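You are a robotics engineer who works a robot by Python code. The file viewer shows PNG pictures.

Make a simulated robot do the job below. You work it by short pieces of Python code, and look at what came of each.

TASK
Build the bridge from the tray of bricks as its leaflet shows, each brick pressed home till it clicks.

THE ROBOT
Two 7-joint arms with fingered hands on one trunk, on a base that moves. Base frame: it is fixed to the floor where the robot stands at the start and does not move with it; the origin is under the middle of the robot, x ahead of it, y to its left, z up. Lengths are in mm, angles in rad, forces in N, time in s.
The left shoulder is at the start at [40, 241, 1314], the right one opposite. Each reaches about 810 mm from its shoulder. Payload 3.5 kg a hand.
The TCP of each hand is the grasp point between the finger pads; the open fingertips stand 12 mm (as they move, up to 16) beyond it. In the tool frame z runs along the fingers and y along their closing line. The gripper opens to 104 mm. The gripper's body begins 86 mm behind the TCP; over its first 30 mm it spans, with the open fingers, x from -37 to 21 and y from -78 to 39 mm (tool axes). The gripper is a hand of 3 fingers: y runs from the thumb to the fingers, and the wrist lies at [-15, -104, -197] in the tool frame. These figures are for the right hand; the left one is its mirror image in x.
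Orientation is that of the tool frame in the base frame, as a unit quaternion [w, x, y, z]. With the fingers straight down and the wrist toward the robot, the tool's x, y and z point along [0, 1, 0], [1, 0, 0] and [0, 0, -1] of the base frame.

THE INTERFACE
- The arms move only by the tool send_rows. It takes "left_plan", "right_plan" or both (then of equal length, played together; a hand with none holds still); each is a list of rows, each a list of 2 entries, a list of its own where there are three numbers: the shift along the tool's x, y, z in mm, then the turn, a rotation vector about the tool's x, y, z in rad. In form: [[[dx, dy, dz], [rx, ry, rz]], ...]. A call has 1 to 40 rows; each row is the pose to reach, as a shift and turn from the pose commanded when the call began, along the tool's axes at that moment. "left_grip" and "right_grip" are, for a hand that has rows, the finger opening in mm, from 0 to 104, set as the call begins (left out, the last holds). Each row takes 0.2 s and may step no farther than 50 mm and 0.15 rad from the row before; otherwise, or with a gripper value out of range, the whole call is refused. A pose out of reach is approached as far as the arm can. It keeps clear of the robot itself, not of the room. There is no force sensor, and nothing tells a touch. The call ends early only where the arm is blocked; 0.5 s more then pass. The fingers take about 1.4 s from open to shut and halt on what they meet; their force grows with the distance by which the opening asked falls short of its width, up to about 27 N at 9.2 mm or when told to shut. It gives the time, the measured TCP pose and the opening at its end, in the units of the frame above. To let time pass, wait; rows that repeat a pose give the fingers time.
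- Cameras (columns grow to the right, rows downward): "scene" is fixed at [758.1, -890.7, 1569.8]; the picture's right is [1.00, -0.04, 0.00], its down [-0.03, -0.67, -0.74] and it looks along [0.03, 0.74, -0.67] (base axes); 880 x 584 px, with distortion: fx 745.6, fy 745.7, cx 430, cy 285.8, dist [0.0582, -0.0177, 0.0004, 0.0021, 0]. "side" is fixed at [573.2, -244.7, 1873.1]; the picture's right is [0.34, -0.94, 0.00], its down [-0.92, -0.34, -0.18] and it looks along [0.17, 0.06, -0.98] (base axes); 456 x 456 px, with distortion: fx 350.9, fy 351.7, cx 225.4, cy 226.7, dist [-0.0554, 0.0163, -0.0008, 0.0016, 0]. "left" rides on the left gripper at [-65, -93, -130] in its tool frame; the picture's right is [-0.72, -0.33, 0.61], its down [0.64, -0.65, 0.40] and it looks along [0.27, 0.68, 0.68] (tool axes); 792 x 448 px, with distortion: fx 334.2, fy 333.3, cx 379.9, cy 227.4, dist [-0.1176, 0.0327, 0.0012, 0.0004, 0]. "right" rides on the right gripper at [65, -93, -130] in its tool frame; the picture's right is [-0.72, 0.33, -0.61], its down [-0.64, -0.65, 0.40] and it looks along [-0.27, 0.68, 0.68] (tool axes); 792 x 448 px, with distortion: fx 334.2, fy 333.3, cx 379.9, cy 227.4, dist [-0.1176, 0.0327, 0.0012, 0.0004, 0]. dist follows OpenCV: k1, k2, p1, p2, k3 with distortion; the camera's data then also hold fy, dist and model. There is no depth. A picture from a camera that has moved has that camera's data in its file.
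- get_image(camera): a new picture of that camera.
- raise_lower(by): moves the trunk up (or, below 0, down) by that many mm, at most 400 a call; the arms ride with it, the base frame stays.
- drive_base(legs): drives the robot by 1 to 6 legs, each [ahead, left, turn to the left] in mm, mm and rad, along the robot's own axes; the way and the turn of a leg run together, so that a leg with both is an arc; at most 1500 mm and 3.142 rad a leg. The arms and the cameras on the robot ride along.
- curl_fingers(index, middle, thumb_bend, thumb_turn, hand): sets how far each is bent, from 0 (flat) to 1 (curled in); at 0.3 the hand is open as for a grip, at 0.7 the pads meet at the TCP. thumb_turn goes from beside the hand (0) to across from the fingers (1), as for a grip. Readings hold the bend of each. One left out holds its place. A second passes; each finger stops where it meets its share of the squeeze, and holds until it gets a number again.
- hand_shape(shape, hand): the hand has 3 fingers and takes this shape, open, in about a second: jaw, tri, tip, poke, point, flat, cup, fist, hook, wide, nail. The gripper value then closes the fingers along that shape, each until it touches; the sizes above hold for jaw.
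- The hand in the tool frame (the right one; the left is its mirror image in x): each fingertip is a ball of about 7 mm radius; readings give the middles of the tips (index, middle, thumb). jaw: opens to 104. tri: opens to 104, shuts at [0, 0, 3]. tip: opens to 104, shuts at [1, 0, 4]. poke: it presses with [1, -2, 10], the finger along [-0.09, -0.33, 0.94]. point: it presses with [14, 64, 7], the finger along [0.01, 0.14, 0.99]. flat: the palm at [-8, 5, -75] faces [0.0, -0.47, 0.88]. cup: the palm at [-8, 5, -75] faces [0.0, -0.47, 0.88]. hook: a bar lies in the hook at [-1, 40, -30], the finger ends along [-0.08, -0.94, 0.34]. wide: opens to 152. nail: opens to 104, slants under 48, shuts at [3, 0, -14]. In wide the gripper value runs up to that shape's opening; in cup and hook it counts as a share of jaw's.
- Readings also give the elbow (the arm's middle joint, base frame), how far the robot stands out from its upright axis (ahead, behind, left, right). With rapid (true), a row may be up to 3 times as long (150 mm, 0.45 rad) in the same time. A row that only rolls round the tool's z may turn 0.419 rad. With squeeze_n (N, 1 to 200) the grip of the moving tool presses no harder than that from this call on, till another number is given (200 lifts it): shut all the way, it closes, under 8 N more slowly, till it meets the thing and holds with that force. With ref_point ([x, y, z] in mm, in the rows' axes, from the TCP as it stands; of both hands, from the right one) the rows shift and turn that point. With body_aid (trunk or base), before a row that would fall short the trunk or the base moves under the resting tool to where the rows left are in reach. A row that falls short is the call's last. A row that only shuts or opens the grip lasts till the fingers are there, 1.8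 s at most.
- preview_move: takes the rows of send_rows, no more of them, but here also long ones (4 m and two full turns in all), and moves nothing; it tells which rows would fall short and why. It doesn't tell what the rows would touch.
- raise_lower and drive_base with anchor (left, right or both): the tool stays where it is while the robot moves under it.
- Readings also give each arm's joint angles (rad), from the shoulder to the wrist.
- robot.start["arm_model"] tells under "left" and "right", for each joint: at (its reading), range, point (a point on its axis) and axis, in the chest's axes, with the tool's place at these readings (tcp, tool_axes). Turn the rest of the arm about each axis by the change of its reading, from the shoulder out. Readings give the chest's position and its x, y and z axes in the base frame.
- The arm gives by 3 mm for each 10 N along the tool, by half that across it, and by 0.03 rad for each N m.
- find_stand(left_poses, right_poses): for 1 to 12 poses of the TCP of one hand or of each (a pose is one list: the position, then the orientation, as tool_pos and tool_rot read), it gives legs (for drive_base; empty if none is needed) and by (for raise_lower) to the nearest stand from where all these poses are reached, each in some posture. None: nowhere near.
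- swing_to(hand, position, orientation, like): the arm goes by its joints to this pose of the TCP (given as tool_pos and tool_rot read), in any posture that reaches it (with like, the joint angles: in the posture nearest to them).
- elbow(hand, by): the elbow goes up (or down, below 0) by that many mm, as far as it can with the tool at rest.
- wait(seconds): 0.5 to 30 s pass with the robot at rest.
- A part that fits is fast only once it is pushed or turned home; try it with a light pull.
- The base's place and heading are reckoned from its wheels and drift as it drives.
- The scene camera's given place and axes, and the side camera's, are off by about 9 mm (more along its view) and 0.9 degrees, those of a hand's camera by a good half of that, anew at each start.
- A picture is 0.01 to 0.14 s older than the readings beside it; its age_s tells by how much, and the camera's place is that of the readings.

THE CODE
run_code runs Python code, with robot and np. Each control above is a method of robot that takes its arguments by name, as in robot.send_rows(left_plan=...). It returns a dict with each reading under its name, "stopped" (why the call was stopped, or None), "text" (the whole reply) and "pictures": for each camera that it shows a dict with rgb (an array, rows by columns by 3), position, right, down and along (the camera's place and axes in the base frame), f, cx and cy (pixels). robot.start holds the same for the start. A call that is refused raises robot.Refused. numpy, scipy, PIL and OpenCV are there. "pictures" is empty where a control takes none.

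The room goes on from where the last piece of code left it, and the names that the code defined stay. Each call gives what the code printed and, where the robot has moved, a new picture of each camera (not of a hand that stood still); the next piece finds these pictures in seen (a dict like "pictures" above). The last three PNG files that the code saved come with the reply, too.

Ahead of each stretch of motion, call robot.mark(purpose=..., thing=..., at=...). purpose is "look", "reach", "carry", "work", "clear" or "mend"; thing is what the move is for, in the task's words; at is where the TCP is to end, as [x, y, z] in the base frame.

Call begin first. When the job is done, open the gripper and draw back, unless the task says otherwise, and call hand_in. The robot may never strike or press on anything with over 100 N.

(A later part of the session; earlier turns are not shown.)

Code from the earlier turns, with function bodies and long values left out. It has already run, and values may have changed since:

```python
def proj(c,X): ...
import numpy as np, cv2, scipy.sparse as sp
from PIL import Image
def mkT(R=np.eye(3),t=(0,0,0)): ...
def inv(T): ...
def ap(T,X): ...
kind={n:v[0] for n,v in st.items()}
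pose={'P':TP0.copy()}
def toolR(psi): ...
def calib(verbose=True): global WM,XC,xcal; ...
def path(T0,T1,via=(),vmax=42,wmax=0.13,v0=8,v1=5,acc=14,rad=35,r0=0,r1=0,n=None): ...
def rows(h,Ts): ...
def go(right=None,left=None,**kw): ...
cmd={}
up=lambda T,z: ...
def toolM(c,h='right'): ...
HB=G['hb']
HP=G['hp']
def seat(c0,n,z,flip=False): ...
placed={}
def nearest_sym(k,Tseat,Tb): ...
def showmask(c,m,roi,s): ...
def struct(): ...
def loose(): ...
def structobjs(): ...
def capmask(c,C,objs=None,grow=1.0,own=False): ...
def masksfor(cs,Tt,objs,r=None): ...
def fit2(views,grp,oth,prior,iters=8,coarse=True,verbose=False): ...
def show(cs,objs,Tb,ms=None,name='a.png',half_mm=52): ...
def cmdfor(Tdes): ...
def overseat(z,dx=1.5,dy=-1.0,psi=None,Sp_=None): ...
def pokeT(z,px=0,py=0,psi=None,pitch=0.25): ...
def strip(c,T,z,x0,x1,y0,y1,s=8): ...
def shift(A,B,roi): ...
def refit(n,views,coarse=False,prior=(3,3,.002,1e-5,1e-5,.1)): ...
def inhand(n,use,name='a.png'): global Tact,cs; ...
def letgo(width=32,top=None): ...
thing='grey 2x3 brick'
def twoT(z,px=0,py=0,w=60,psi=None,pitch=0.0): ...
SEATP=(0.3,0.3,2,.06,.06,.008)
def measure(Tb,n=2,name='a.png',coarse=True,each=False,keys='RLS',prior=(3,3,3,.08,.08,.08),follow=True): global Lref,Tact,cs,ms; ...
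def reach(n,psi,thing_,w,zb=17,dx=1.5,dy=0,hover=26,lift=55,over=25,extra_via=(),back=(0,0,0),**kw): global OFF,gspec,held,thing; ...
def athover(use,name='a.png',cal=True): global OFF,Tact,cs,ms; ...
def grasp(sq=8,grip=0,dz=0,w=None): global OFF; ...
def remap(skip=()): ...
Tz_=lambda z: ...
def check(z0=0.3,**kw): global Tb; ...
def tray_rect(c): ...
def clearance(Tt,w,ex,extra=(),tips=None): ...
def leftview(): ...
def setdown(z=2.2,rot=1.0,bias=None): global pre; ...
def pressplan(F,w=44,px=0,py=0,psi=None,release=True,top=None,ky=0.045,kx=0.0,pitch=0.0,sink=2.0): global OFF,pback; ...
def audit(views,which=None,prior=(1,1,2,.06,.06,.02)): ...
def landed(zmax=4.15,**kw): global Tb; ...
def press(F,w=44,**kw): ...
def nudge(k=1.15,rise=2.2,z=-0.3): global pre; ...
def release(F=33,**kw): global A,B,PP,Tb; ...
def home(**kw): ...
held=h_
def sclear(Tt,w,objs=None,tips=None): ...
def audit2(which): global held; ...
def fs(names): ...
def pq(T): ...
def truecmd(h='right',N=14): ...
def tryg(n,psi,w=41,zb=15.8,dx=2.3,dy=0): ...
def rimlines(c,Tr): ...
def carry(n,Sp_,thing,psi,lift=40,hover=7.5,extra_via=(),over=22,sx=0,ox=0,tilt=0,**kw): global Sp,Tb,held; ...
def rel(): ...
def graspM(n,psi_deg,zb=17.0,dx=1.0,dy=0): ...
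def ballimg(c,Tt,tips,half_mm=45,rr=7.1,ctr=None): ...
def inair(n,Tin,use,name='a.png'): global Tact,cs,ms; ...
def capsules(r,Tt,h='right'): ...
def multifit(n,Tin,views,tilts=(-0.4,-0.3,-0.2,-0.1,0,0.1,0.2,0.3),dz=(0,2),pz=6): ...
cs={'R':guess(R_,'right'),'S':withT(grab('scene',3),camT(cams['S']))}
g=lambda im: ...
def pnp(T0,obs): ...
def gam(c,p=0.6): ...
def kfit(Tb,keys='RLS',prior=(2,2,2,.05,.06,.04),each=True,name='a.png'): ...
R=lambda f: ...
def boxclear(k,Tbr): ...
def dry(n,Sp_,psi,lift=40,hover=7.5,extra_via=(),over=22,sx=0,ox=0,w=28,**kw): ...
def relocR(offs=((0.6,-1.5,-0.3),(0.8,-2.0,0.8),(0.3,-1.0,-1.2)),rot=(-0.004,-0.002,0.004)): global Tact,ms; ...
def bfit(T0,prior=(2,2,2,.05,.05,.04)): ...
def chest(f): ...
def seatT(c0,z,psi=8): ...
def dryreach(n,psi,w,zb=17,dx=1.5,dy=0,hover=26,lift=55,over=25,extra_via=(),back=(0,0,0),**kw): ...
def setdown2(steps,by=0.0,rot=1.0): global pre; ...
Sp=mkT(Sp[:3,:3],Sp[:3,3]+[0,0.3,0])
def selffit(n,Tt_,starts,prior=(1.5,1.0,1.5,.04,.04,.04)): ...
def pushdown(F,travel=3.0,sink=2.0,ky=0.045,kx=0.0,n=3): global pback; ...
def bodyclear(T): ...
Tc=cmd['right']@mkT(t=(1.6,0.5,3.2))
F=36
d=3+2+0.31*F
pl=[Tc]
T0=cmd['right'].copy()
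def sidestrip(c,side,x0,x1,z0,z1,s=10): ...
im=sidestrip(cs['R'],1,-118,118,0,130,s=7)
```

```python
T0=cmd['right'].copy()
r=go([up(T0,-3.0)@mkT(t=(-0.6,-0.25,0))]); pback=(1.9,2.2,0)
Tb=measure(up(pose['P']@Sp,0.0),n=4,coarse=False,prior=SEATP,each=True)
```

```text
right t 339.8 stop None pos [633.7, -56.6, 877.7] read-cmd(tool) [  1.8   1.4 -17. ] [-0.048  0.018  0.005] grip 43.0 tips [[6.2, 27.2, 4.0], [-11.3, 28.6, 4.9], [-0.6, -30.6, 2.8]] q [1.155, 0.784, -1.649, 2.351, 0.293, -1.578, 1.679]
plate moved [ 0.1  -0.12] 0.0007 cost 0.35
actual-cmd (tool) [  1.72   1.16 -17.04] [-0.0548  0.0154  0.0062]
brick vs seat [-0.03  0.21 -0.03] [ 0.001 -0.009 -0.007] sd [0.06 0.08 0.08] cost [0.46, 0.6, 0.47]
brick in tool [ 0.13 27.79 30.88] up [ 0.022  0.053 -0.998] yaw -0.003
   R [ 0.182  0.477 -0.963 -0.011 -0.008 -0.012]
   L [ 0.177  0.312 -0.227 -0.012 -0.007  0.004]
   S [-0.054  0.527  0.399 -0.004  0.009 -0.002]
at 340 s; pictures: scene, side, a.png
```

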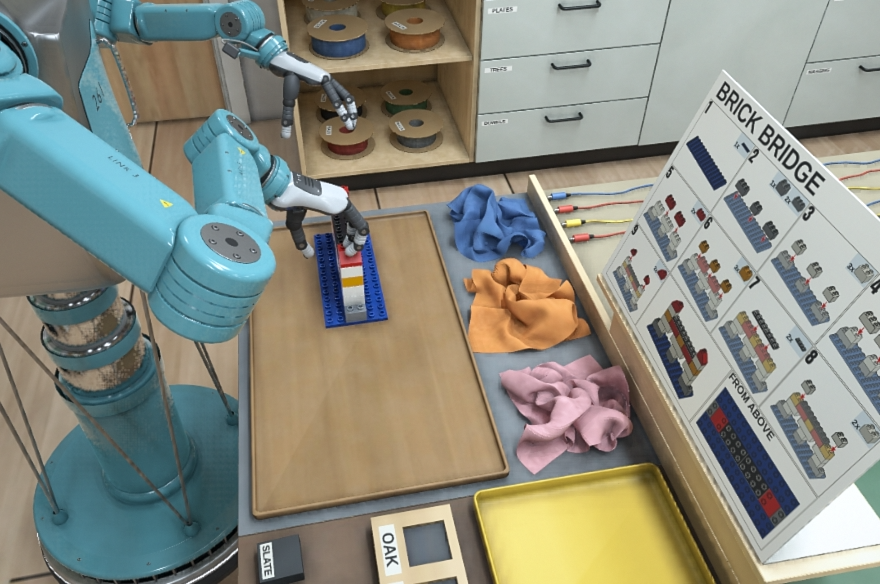

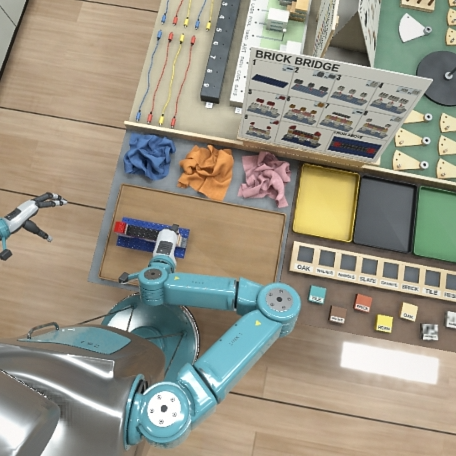

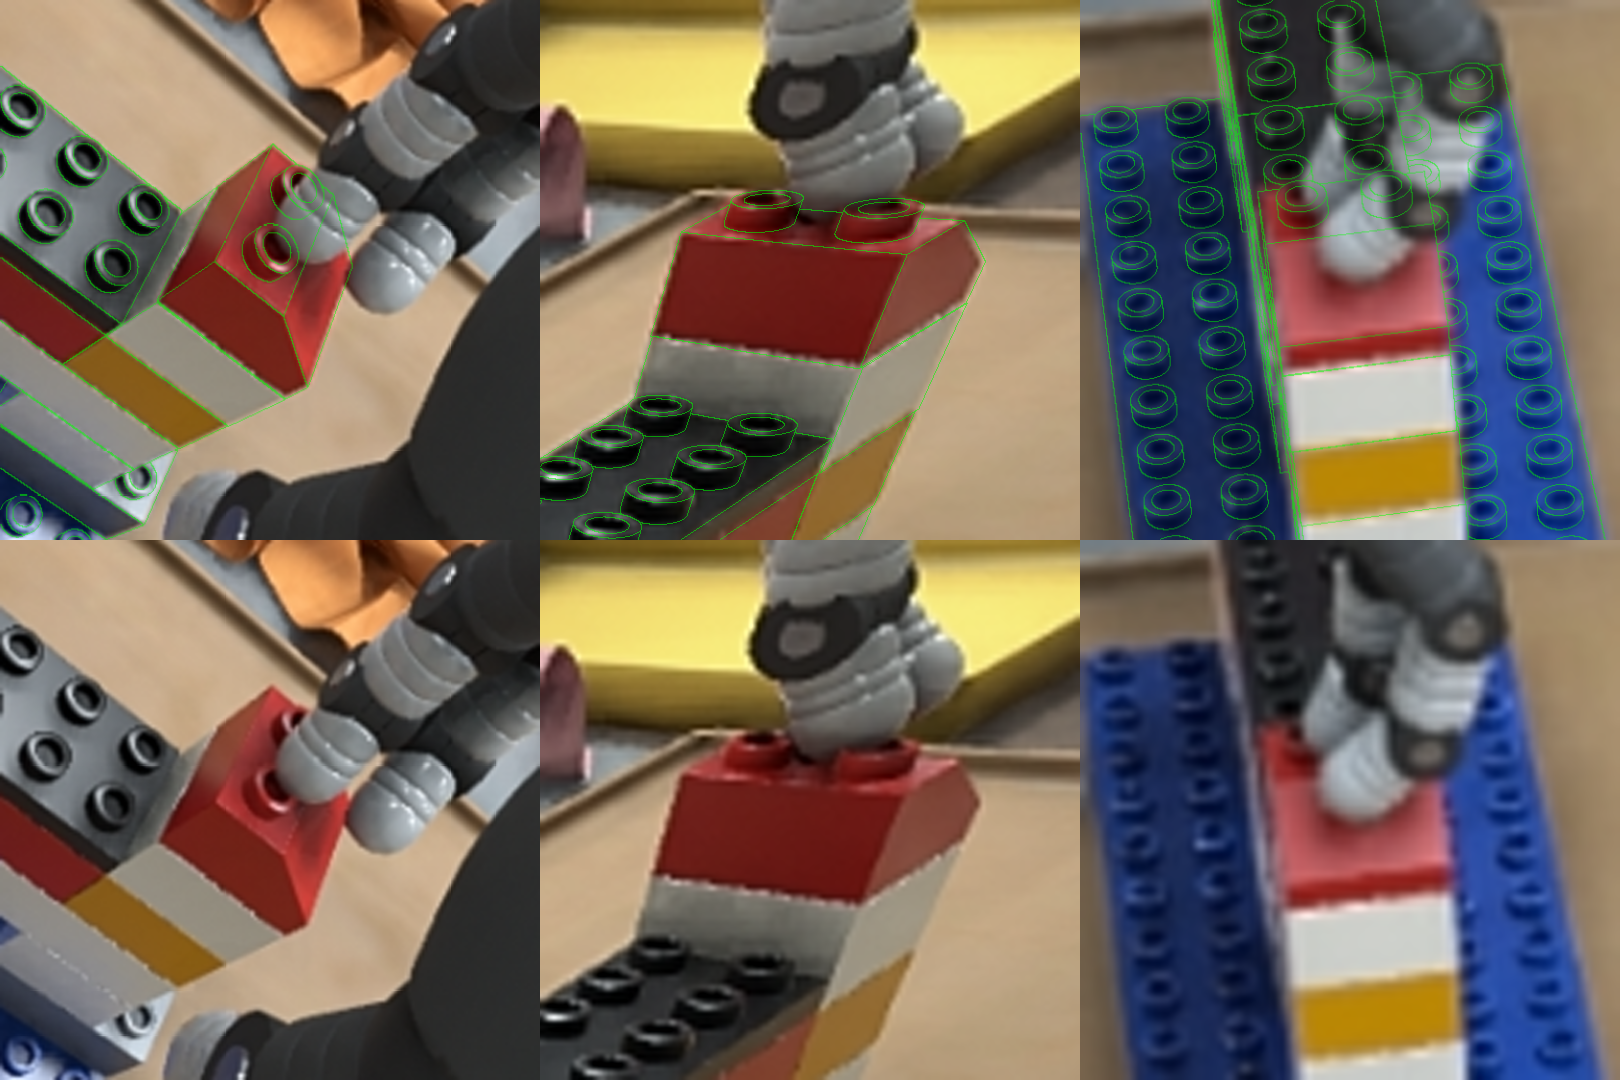

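```python
placed[held]=Sp.copy(); held=None
T0=cmd['right'].copy(); b=T0[:3,:3]@np.array(pback)
T1=mkT(T0[:3,:3],T0[:3,3]+b+[0,0,20]); T2=mkT(T0[:3,:3],T0[:3,3]+b+[0,-4,40])
Te=mkT(toolR(np.radians(22)),[640,-190,925])
pl2=path(T2,Te,via=[T2[:3,3]+[3,-22,22]],v0=14,v1=6)
t=robot.preview_move(right_plan=rows('right',[T1,T2]+pl2))['text']; print(t.split('\n')[0])
for T in pl2: print(T[:3,3].round(0),list(sclear(inv(WM)@T,104).items())[0])
if t.startswith('every row'):
    robot.mark(purpose='clear',thing='bridge',at=Te[:3,3].round().tolist())
    r=go([mkT(T0[:3,:3],(T0[:3,3]+T1[:3,3])/2),T1,T2])
    r=go(pl2,right_grip=104,squeeze_n=200)
```

```text
right hand would fall short: row 6 (row 6: joint 4 at its end (1 is at the shoulder); short by 18.0 mm and 0.035 rad; another posture of the arm reaches the last pose; with body_aid the robot looks for a place from which the rows are in reach)
[636. -74. 913.] ('0-S1', 31.8)
[ 638. -103.  922.] ('0-S1', 44.1)
[ 639. -137.  924.] ('0-S1', 62.1)
[ 639. -163.  924.] ('0-S1', 80.4)
[ 640. -181.  925.] ('0-S1', 94.4)
[ 640. -190.  925.] ('0-S1', 102.2)
at 340 s; pictures: scene, side
```

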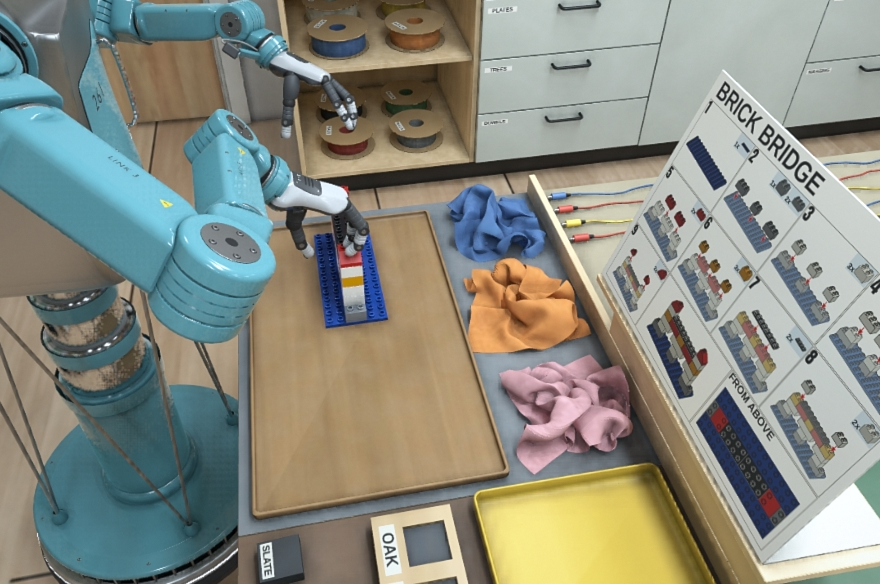

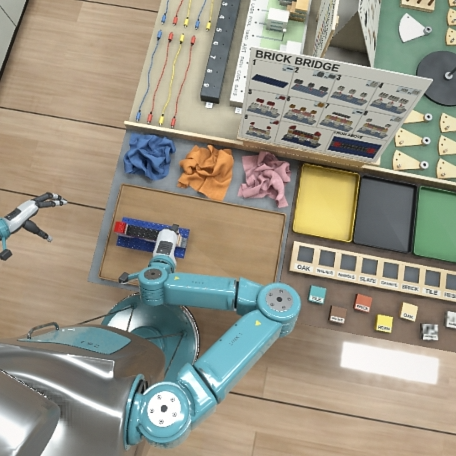

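```python
for pe,ps_ in (([685,-200,918],35),([700,-210,915],45),([720,-210,915],45)):
    Te=mkT(toolR(np.radians(ps_)),pe)
    pl2=path(T2,Te,via=[T2[:3,3]+[8,-22,18]],v0=14,v1=6)
    t=robot.preview_move(right_plan=rows('right',[T1,T2]+pl2))['text']; print(pe,t.split('\n')[0])
    if t.startswith('every row'): break
cl=[min(sclear(inv(WM)@T,104).values()) for T in pl2]; print(cl)
if t.startswith('every row') and min(cl)>15:
    robot.mark(purpose='clear',thing='bridge',at=Te[:3,3].round().tolist())
    r=go([mkT(T0[:3,:3],(T0[:3,3]+T1[:3,3])/2),T1,T2])
    r=go(pl2,right_grip=104,squeeze_n=200)
```

```text
[685, -200, 918] every row is in reach
[32.1, 45.5, 64.9, 84.8, 100.1, 108.6]
right t 340.9 stop None pos [633.3, -61.1, 900.1] read-cmd(tool) [-0.5 -1.3  0.6] [-0.002 -0.002  0.006] grip 46.7 tips [[7.3, 33.2, 4.0], [-11.3, 28.6, 4.9], [-0.6, -30.6, 2.8]] q [1.203, 0.796, -1.587, 2.395, 0.426, -1.63, 1.639]
right t 343.3 stop None pos [683.4, -200.7, 918.3] read-cmd(tool) [ 0.3 -1.7 -0.3] [-0.002  0.001  0.003] grip 97.7 tips [[6.2, 56.5, 3.1], [-10.9, 59.2, 4.1], [-0.7, -58.5, 2.0]] q [1.307, 1.447, -1.578, 2.281, 0.857, -0.773, 0.716]
at 343 s; pictures: scene, right, side
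```

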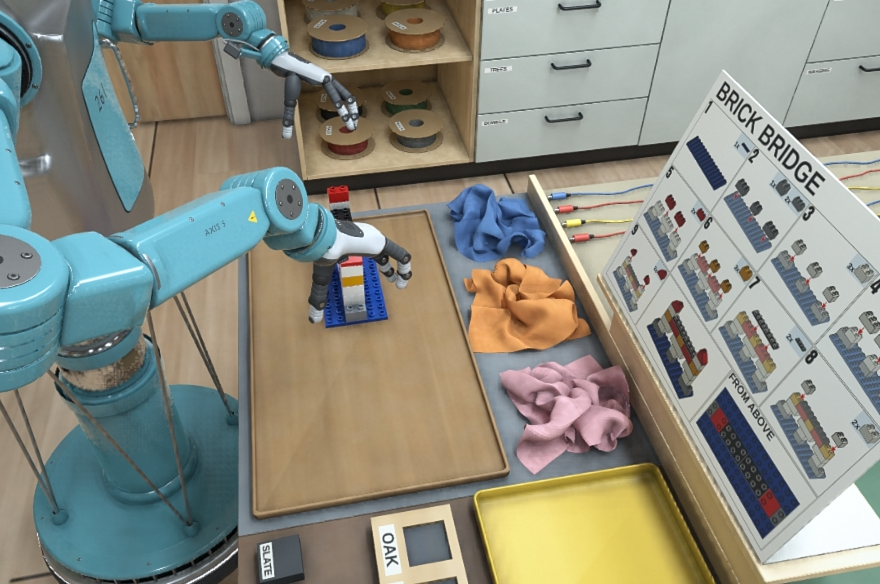

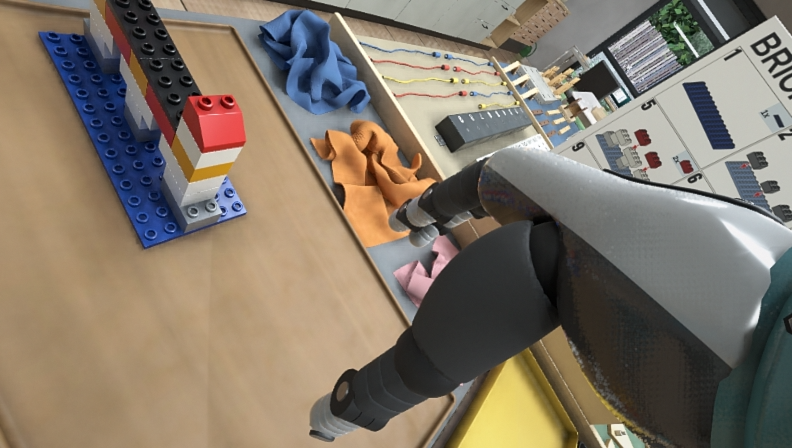

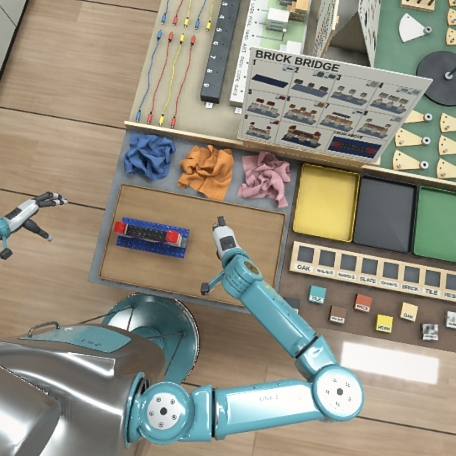

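```python
measure(None,n=4,coarse=False)
audit2(['S1','S2','K1','K2'])
R_=cs['R']['rgb']; L_=cs['L']['rgb']
a=cv2.resize(R_[0:270,20:290],None,fx=3.3,fy=3.3,interpolation=cv2.INTER_CUBIC); b=cv2.resize(L_[55:325,510:780],None,fx=3.3,fy=3.3,interpolation=cv2.INTER_CUBIC)
Image.fromarray(np.hstack([a,b])).save('a.png')
# leaflet, straightened from the scene camera
S_=cs['S']['rgb']; src=np.float32([[723,70],[599,280],[763,563],[1046,394]])
H=cv2.getPerspectiveTransform(src,np.float32([[0,0],[0,1000],[1500,1000],[1500,0]]))
Image.fromarray(cv2.warpPerspective(S_,H,(1500,1000),flags=cv2.INTER_CUBIC)).save('b.png')
print({n:(round(T[0,3]/16+6.5-(kind[n][0]-1)/2),kind[n],round((T[2,3]-HP)/HB,2)) for n,T in placed.items()}); print([n for n in pose])
```

```text
plate moved [ 1.17 -0.16] 0.0018 cost 0.42
actual-cmd (tool) [ 0.14 -3.18  2.36] [-0.0204 -0.0016  0.0039]
  S1 xyz [ 0.14 -0.38 -0.13] rot [ 0.002 -0.013 -0.002] sd [0.064 0.003 0.004] [0.4, 0.75, 0.65]
  S2 xyz [ 0.04  0.14 -0.13] rot [ 0.003 -0.012 -0.008] sd [0.078 0.003 0.004] [0.44, 0.33]
  K1 xyz [0.36 0.45 0.15] rot [ 0.003 -0.009  0.005] sd [0.028 0.002 0.001] [0.21, 0.3, 0.31]
  K2 xyz [-0.1   0.5   0.01] rot [ 0.005 -0.001  0.003] sd [0.031 0.002 0.002] [0.21, 0.34]
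{'G1': (11, (3, 2, 'b'), np.float64(-0.0)), 'G2': (0, (3, 2, 'b'), np.float64(0.0)), 'G3': (6, (2, 2, 'b'), np.float64(-0.0)), 'W2': (1, (2, 2, 'b'), np.float64(1.0)), 'W5': (6, (2, 2, 'b'), np.float64(1.0)), 'W4': (11, (2, 2, 'b'), np.float64(1.0)), 'V2': (10, (3, 2, 'b'), np.float64(2.0)), 'V4': (5, (4, 2, 'b'), np.float64(2.0)), 'V1': (1, (3, 2, 'b'), np.float64(2.0)), 'R2': (3, (3, 2, 'b'), np.float64(3.0)), 'R1': (8, (3, 2, 'b'), np.float64(3.0)), 'Y1': (11, (2, 2, 'b'), np.float64(3.0)), 'Y2': (6, (2, 2, 'b'), np.float64(3.0)), 'Y3': (1, (2, 2, 'b'), np.float64(3.0)), 'K1': (7, (4, 2, 'p'), np.float64(4.0)), 'K2': (3, (4, 2, 'p'), np.float64(4.0)), 'W1': (11, (2, 2, 'b'), np.float64(4.0)), 'W3': (1, (2, 2, 'b'), np.float64(4.0)), 'S2': (11, (2, 2, 's'), np.float64(5.0)), 'S1': (1, (2, 2, 's'), np.float64(5.0))}
['P']
at 346 s; pictures: a.png, b.png
```

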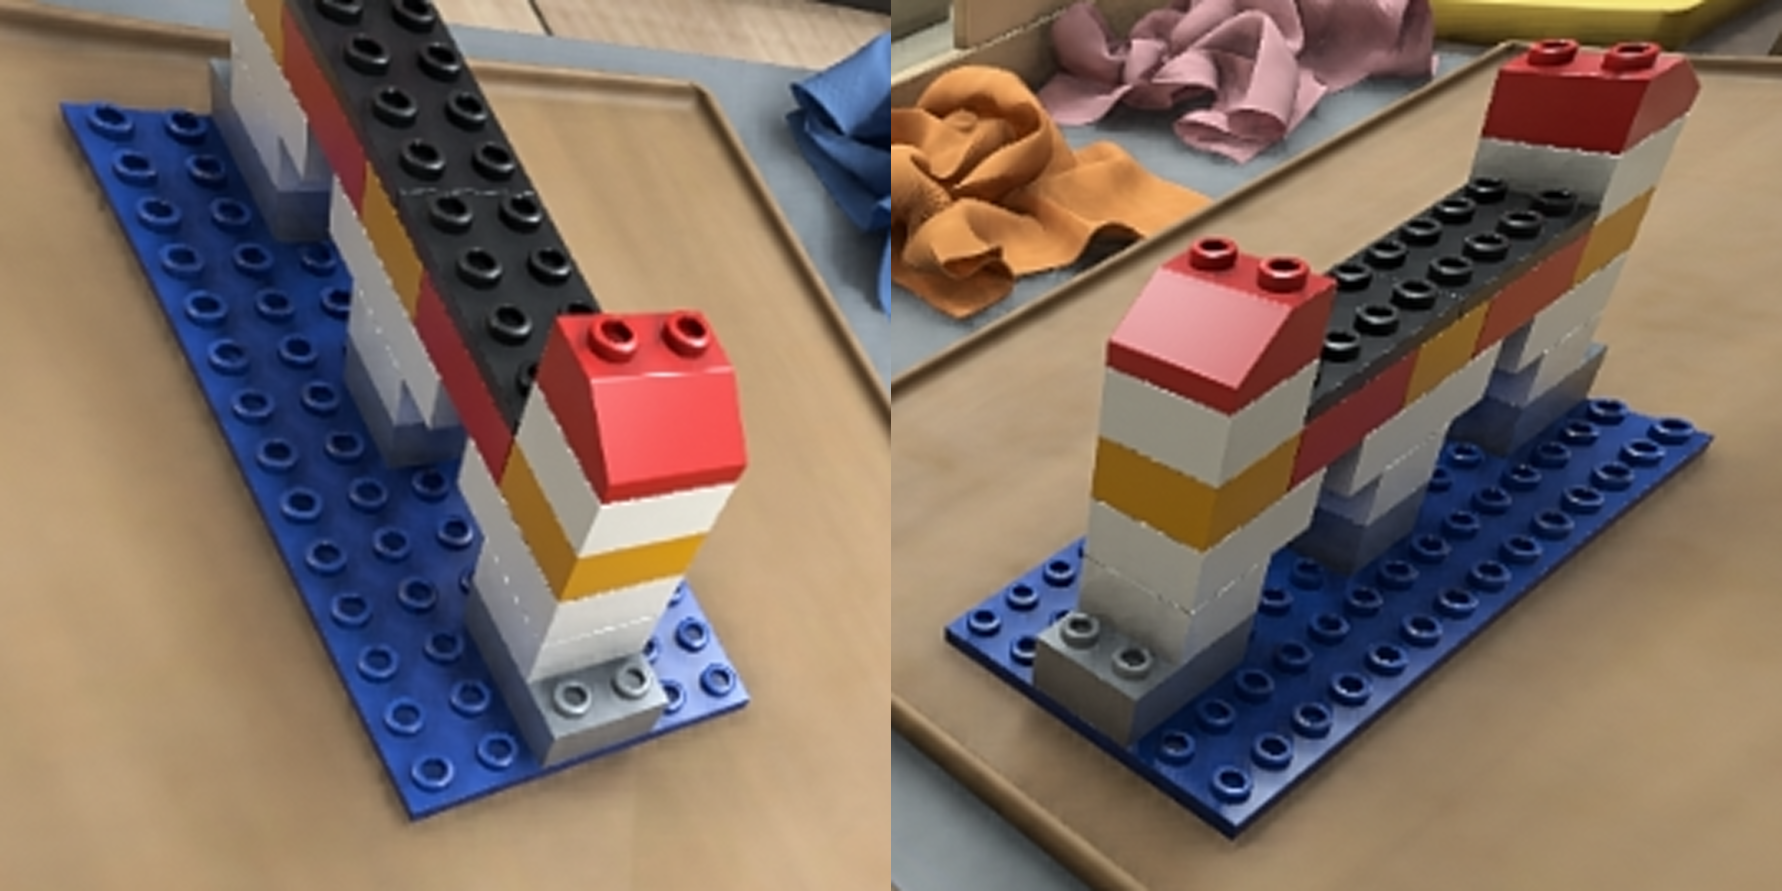

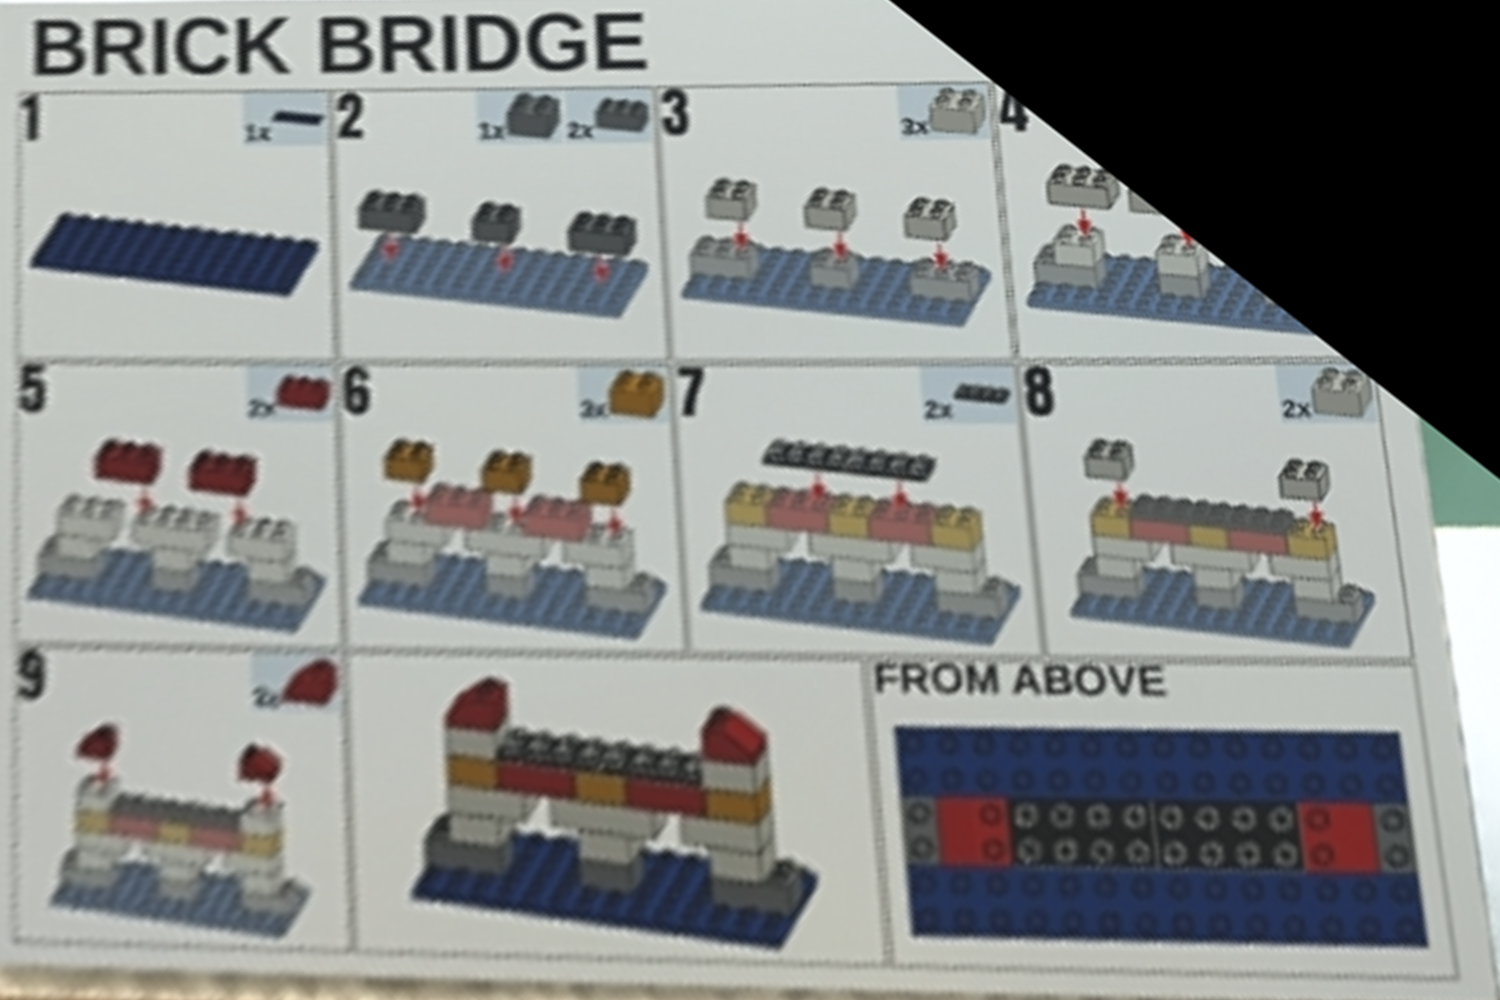

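Request:
hand_in()

```text
Handed in.
```

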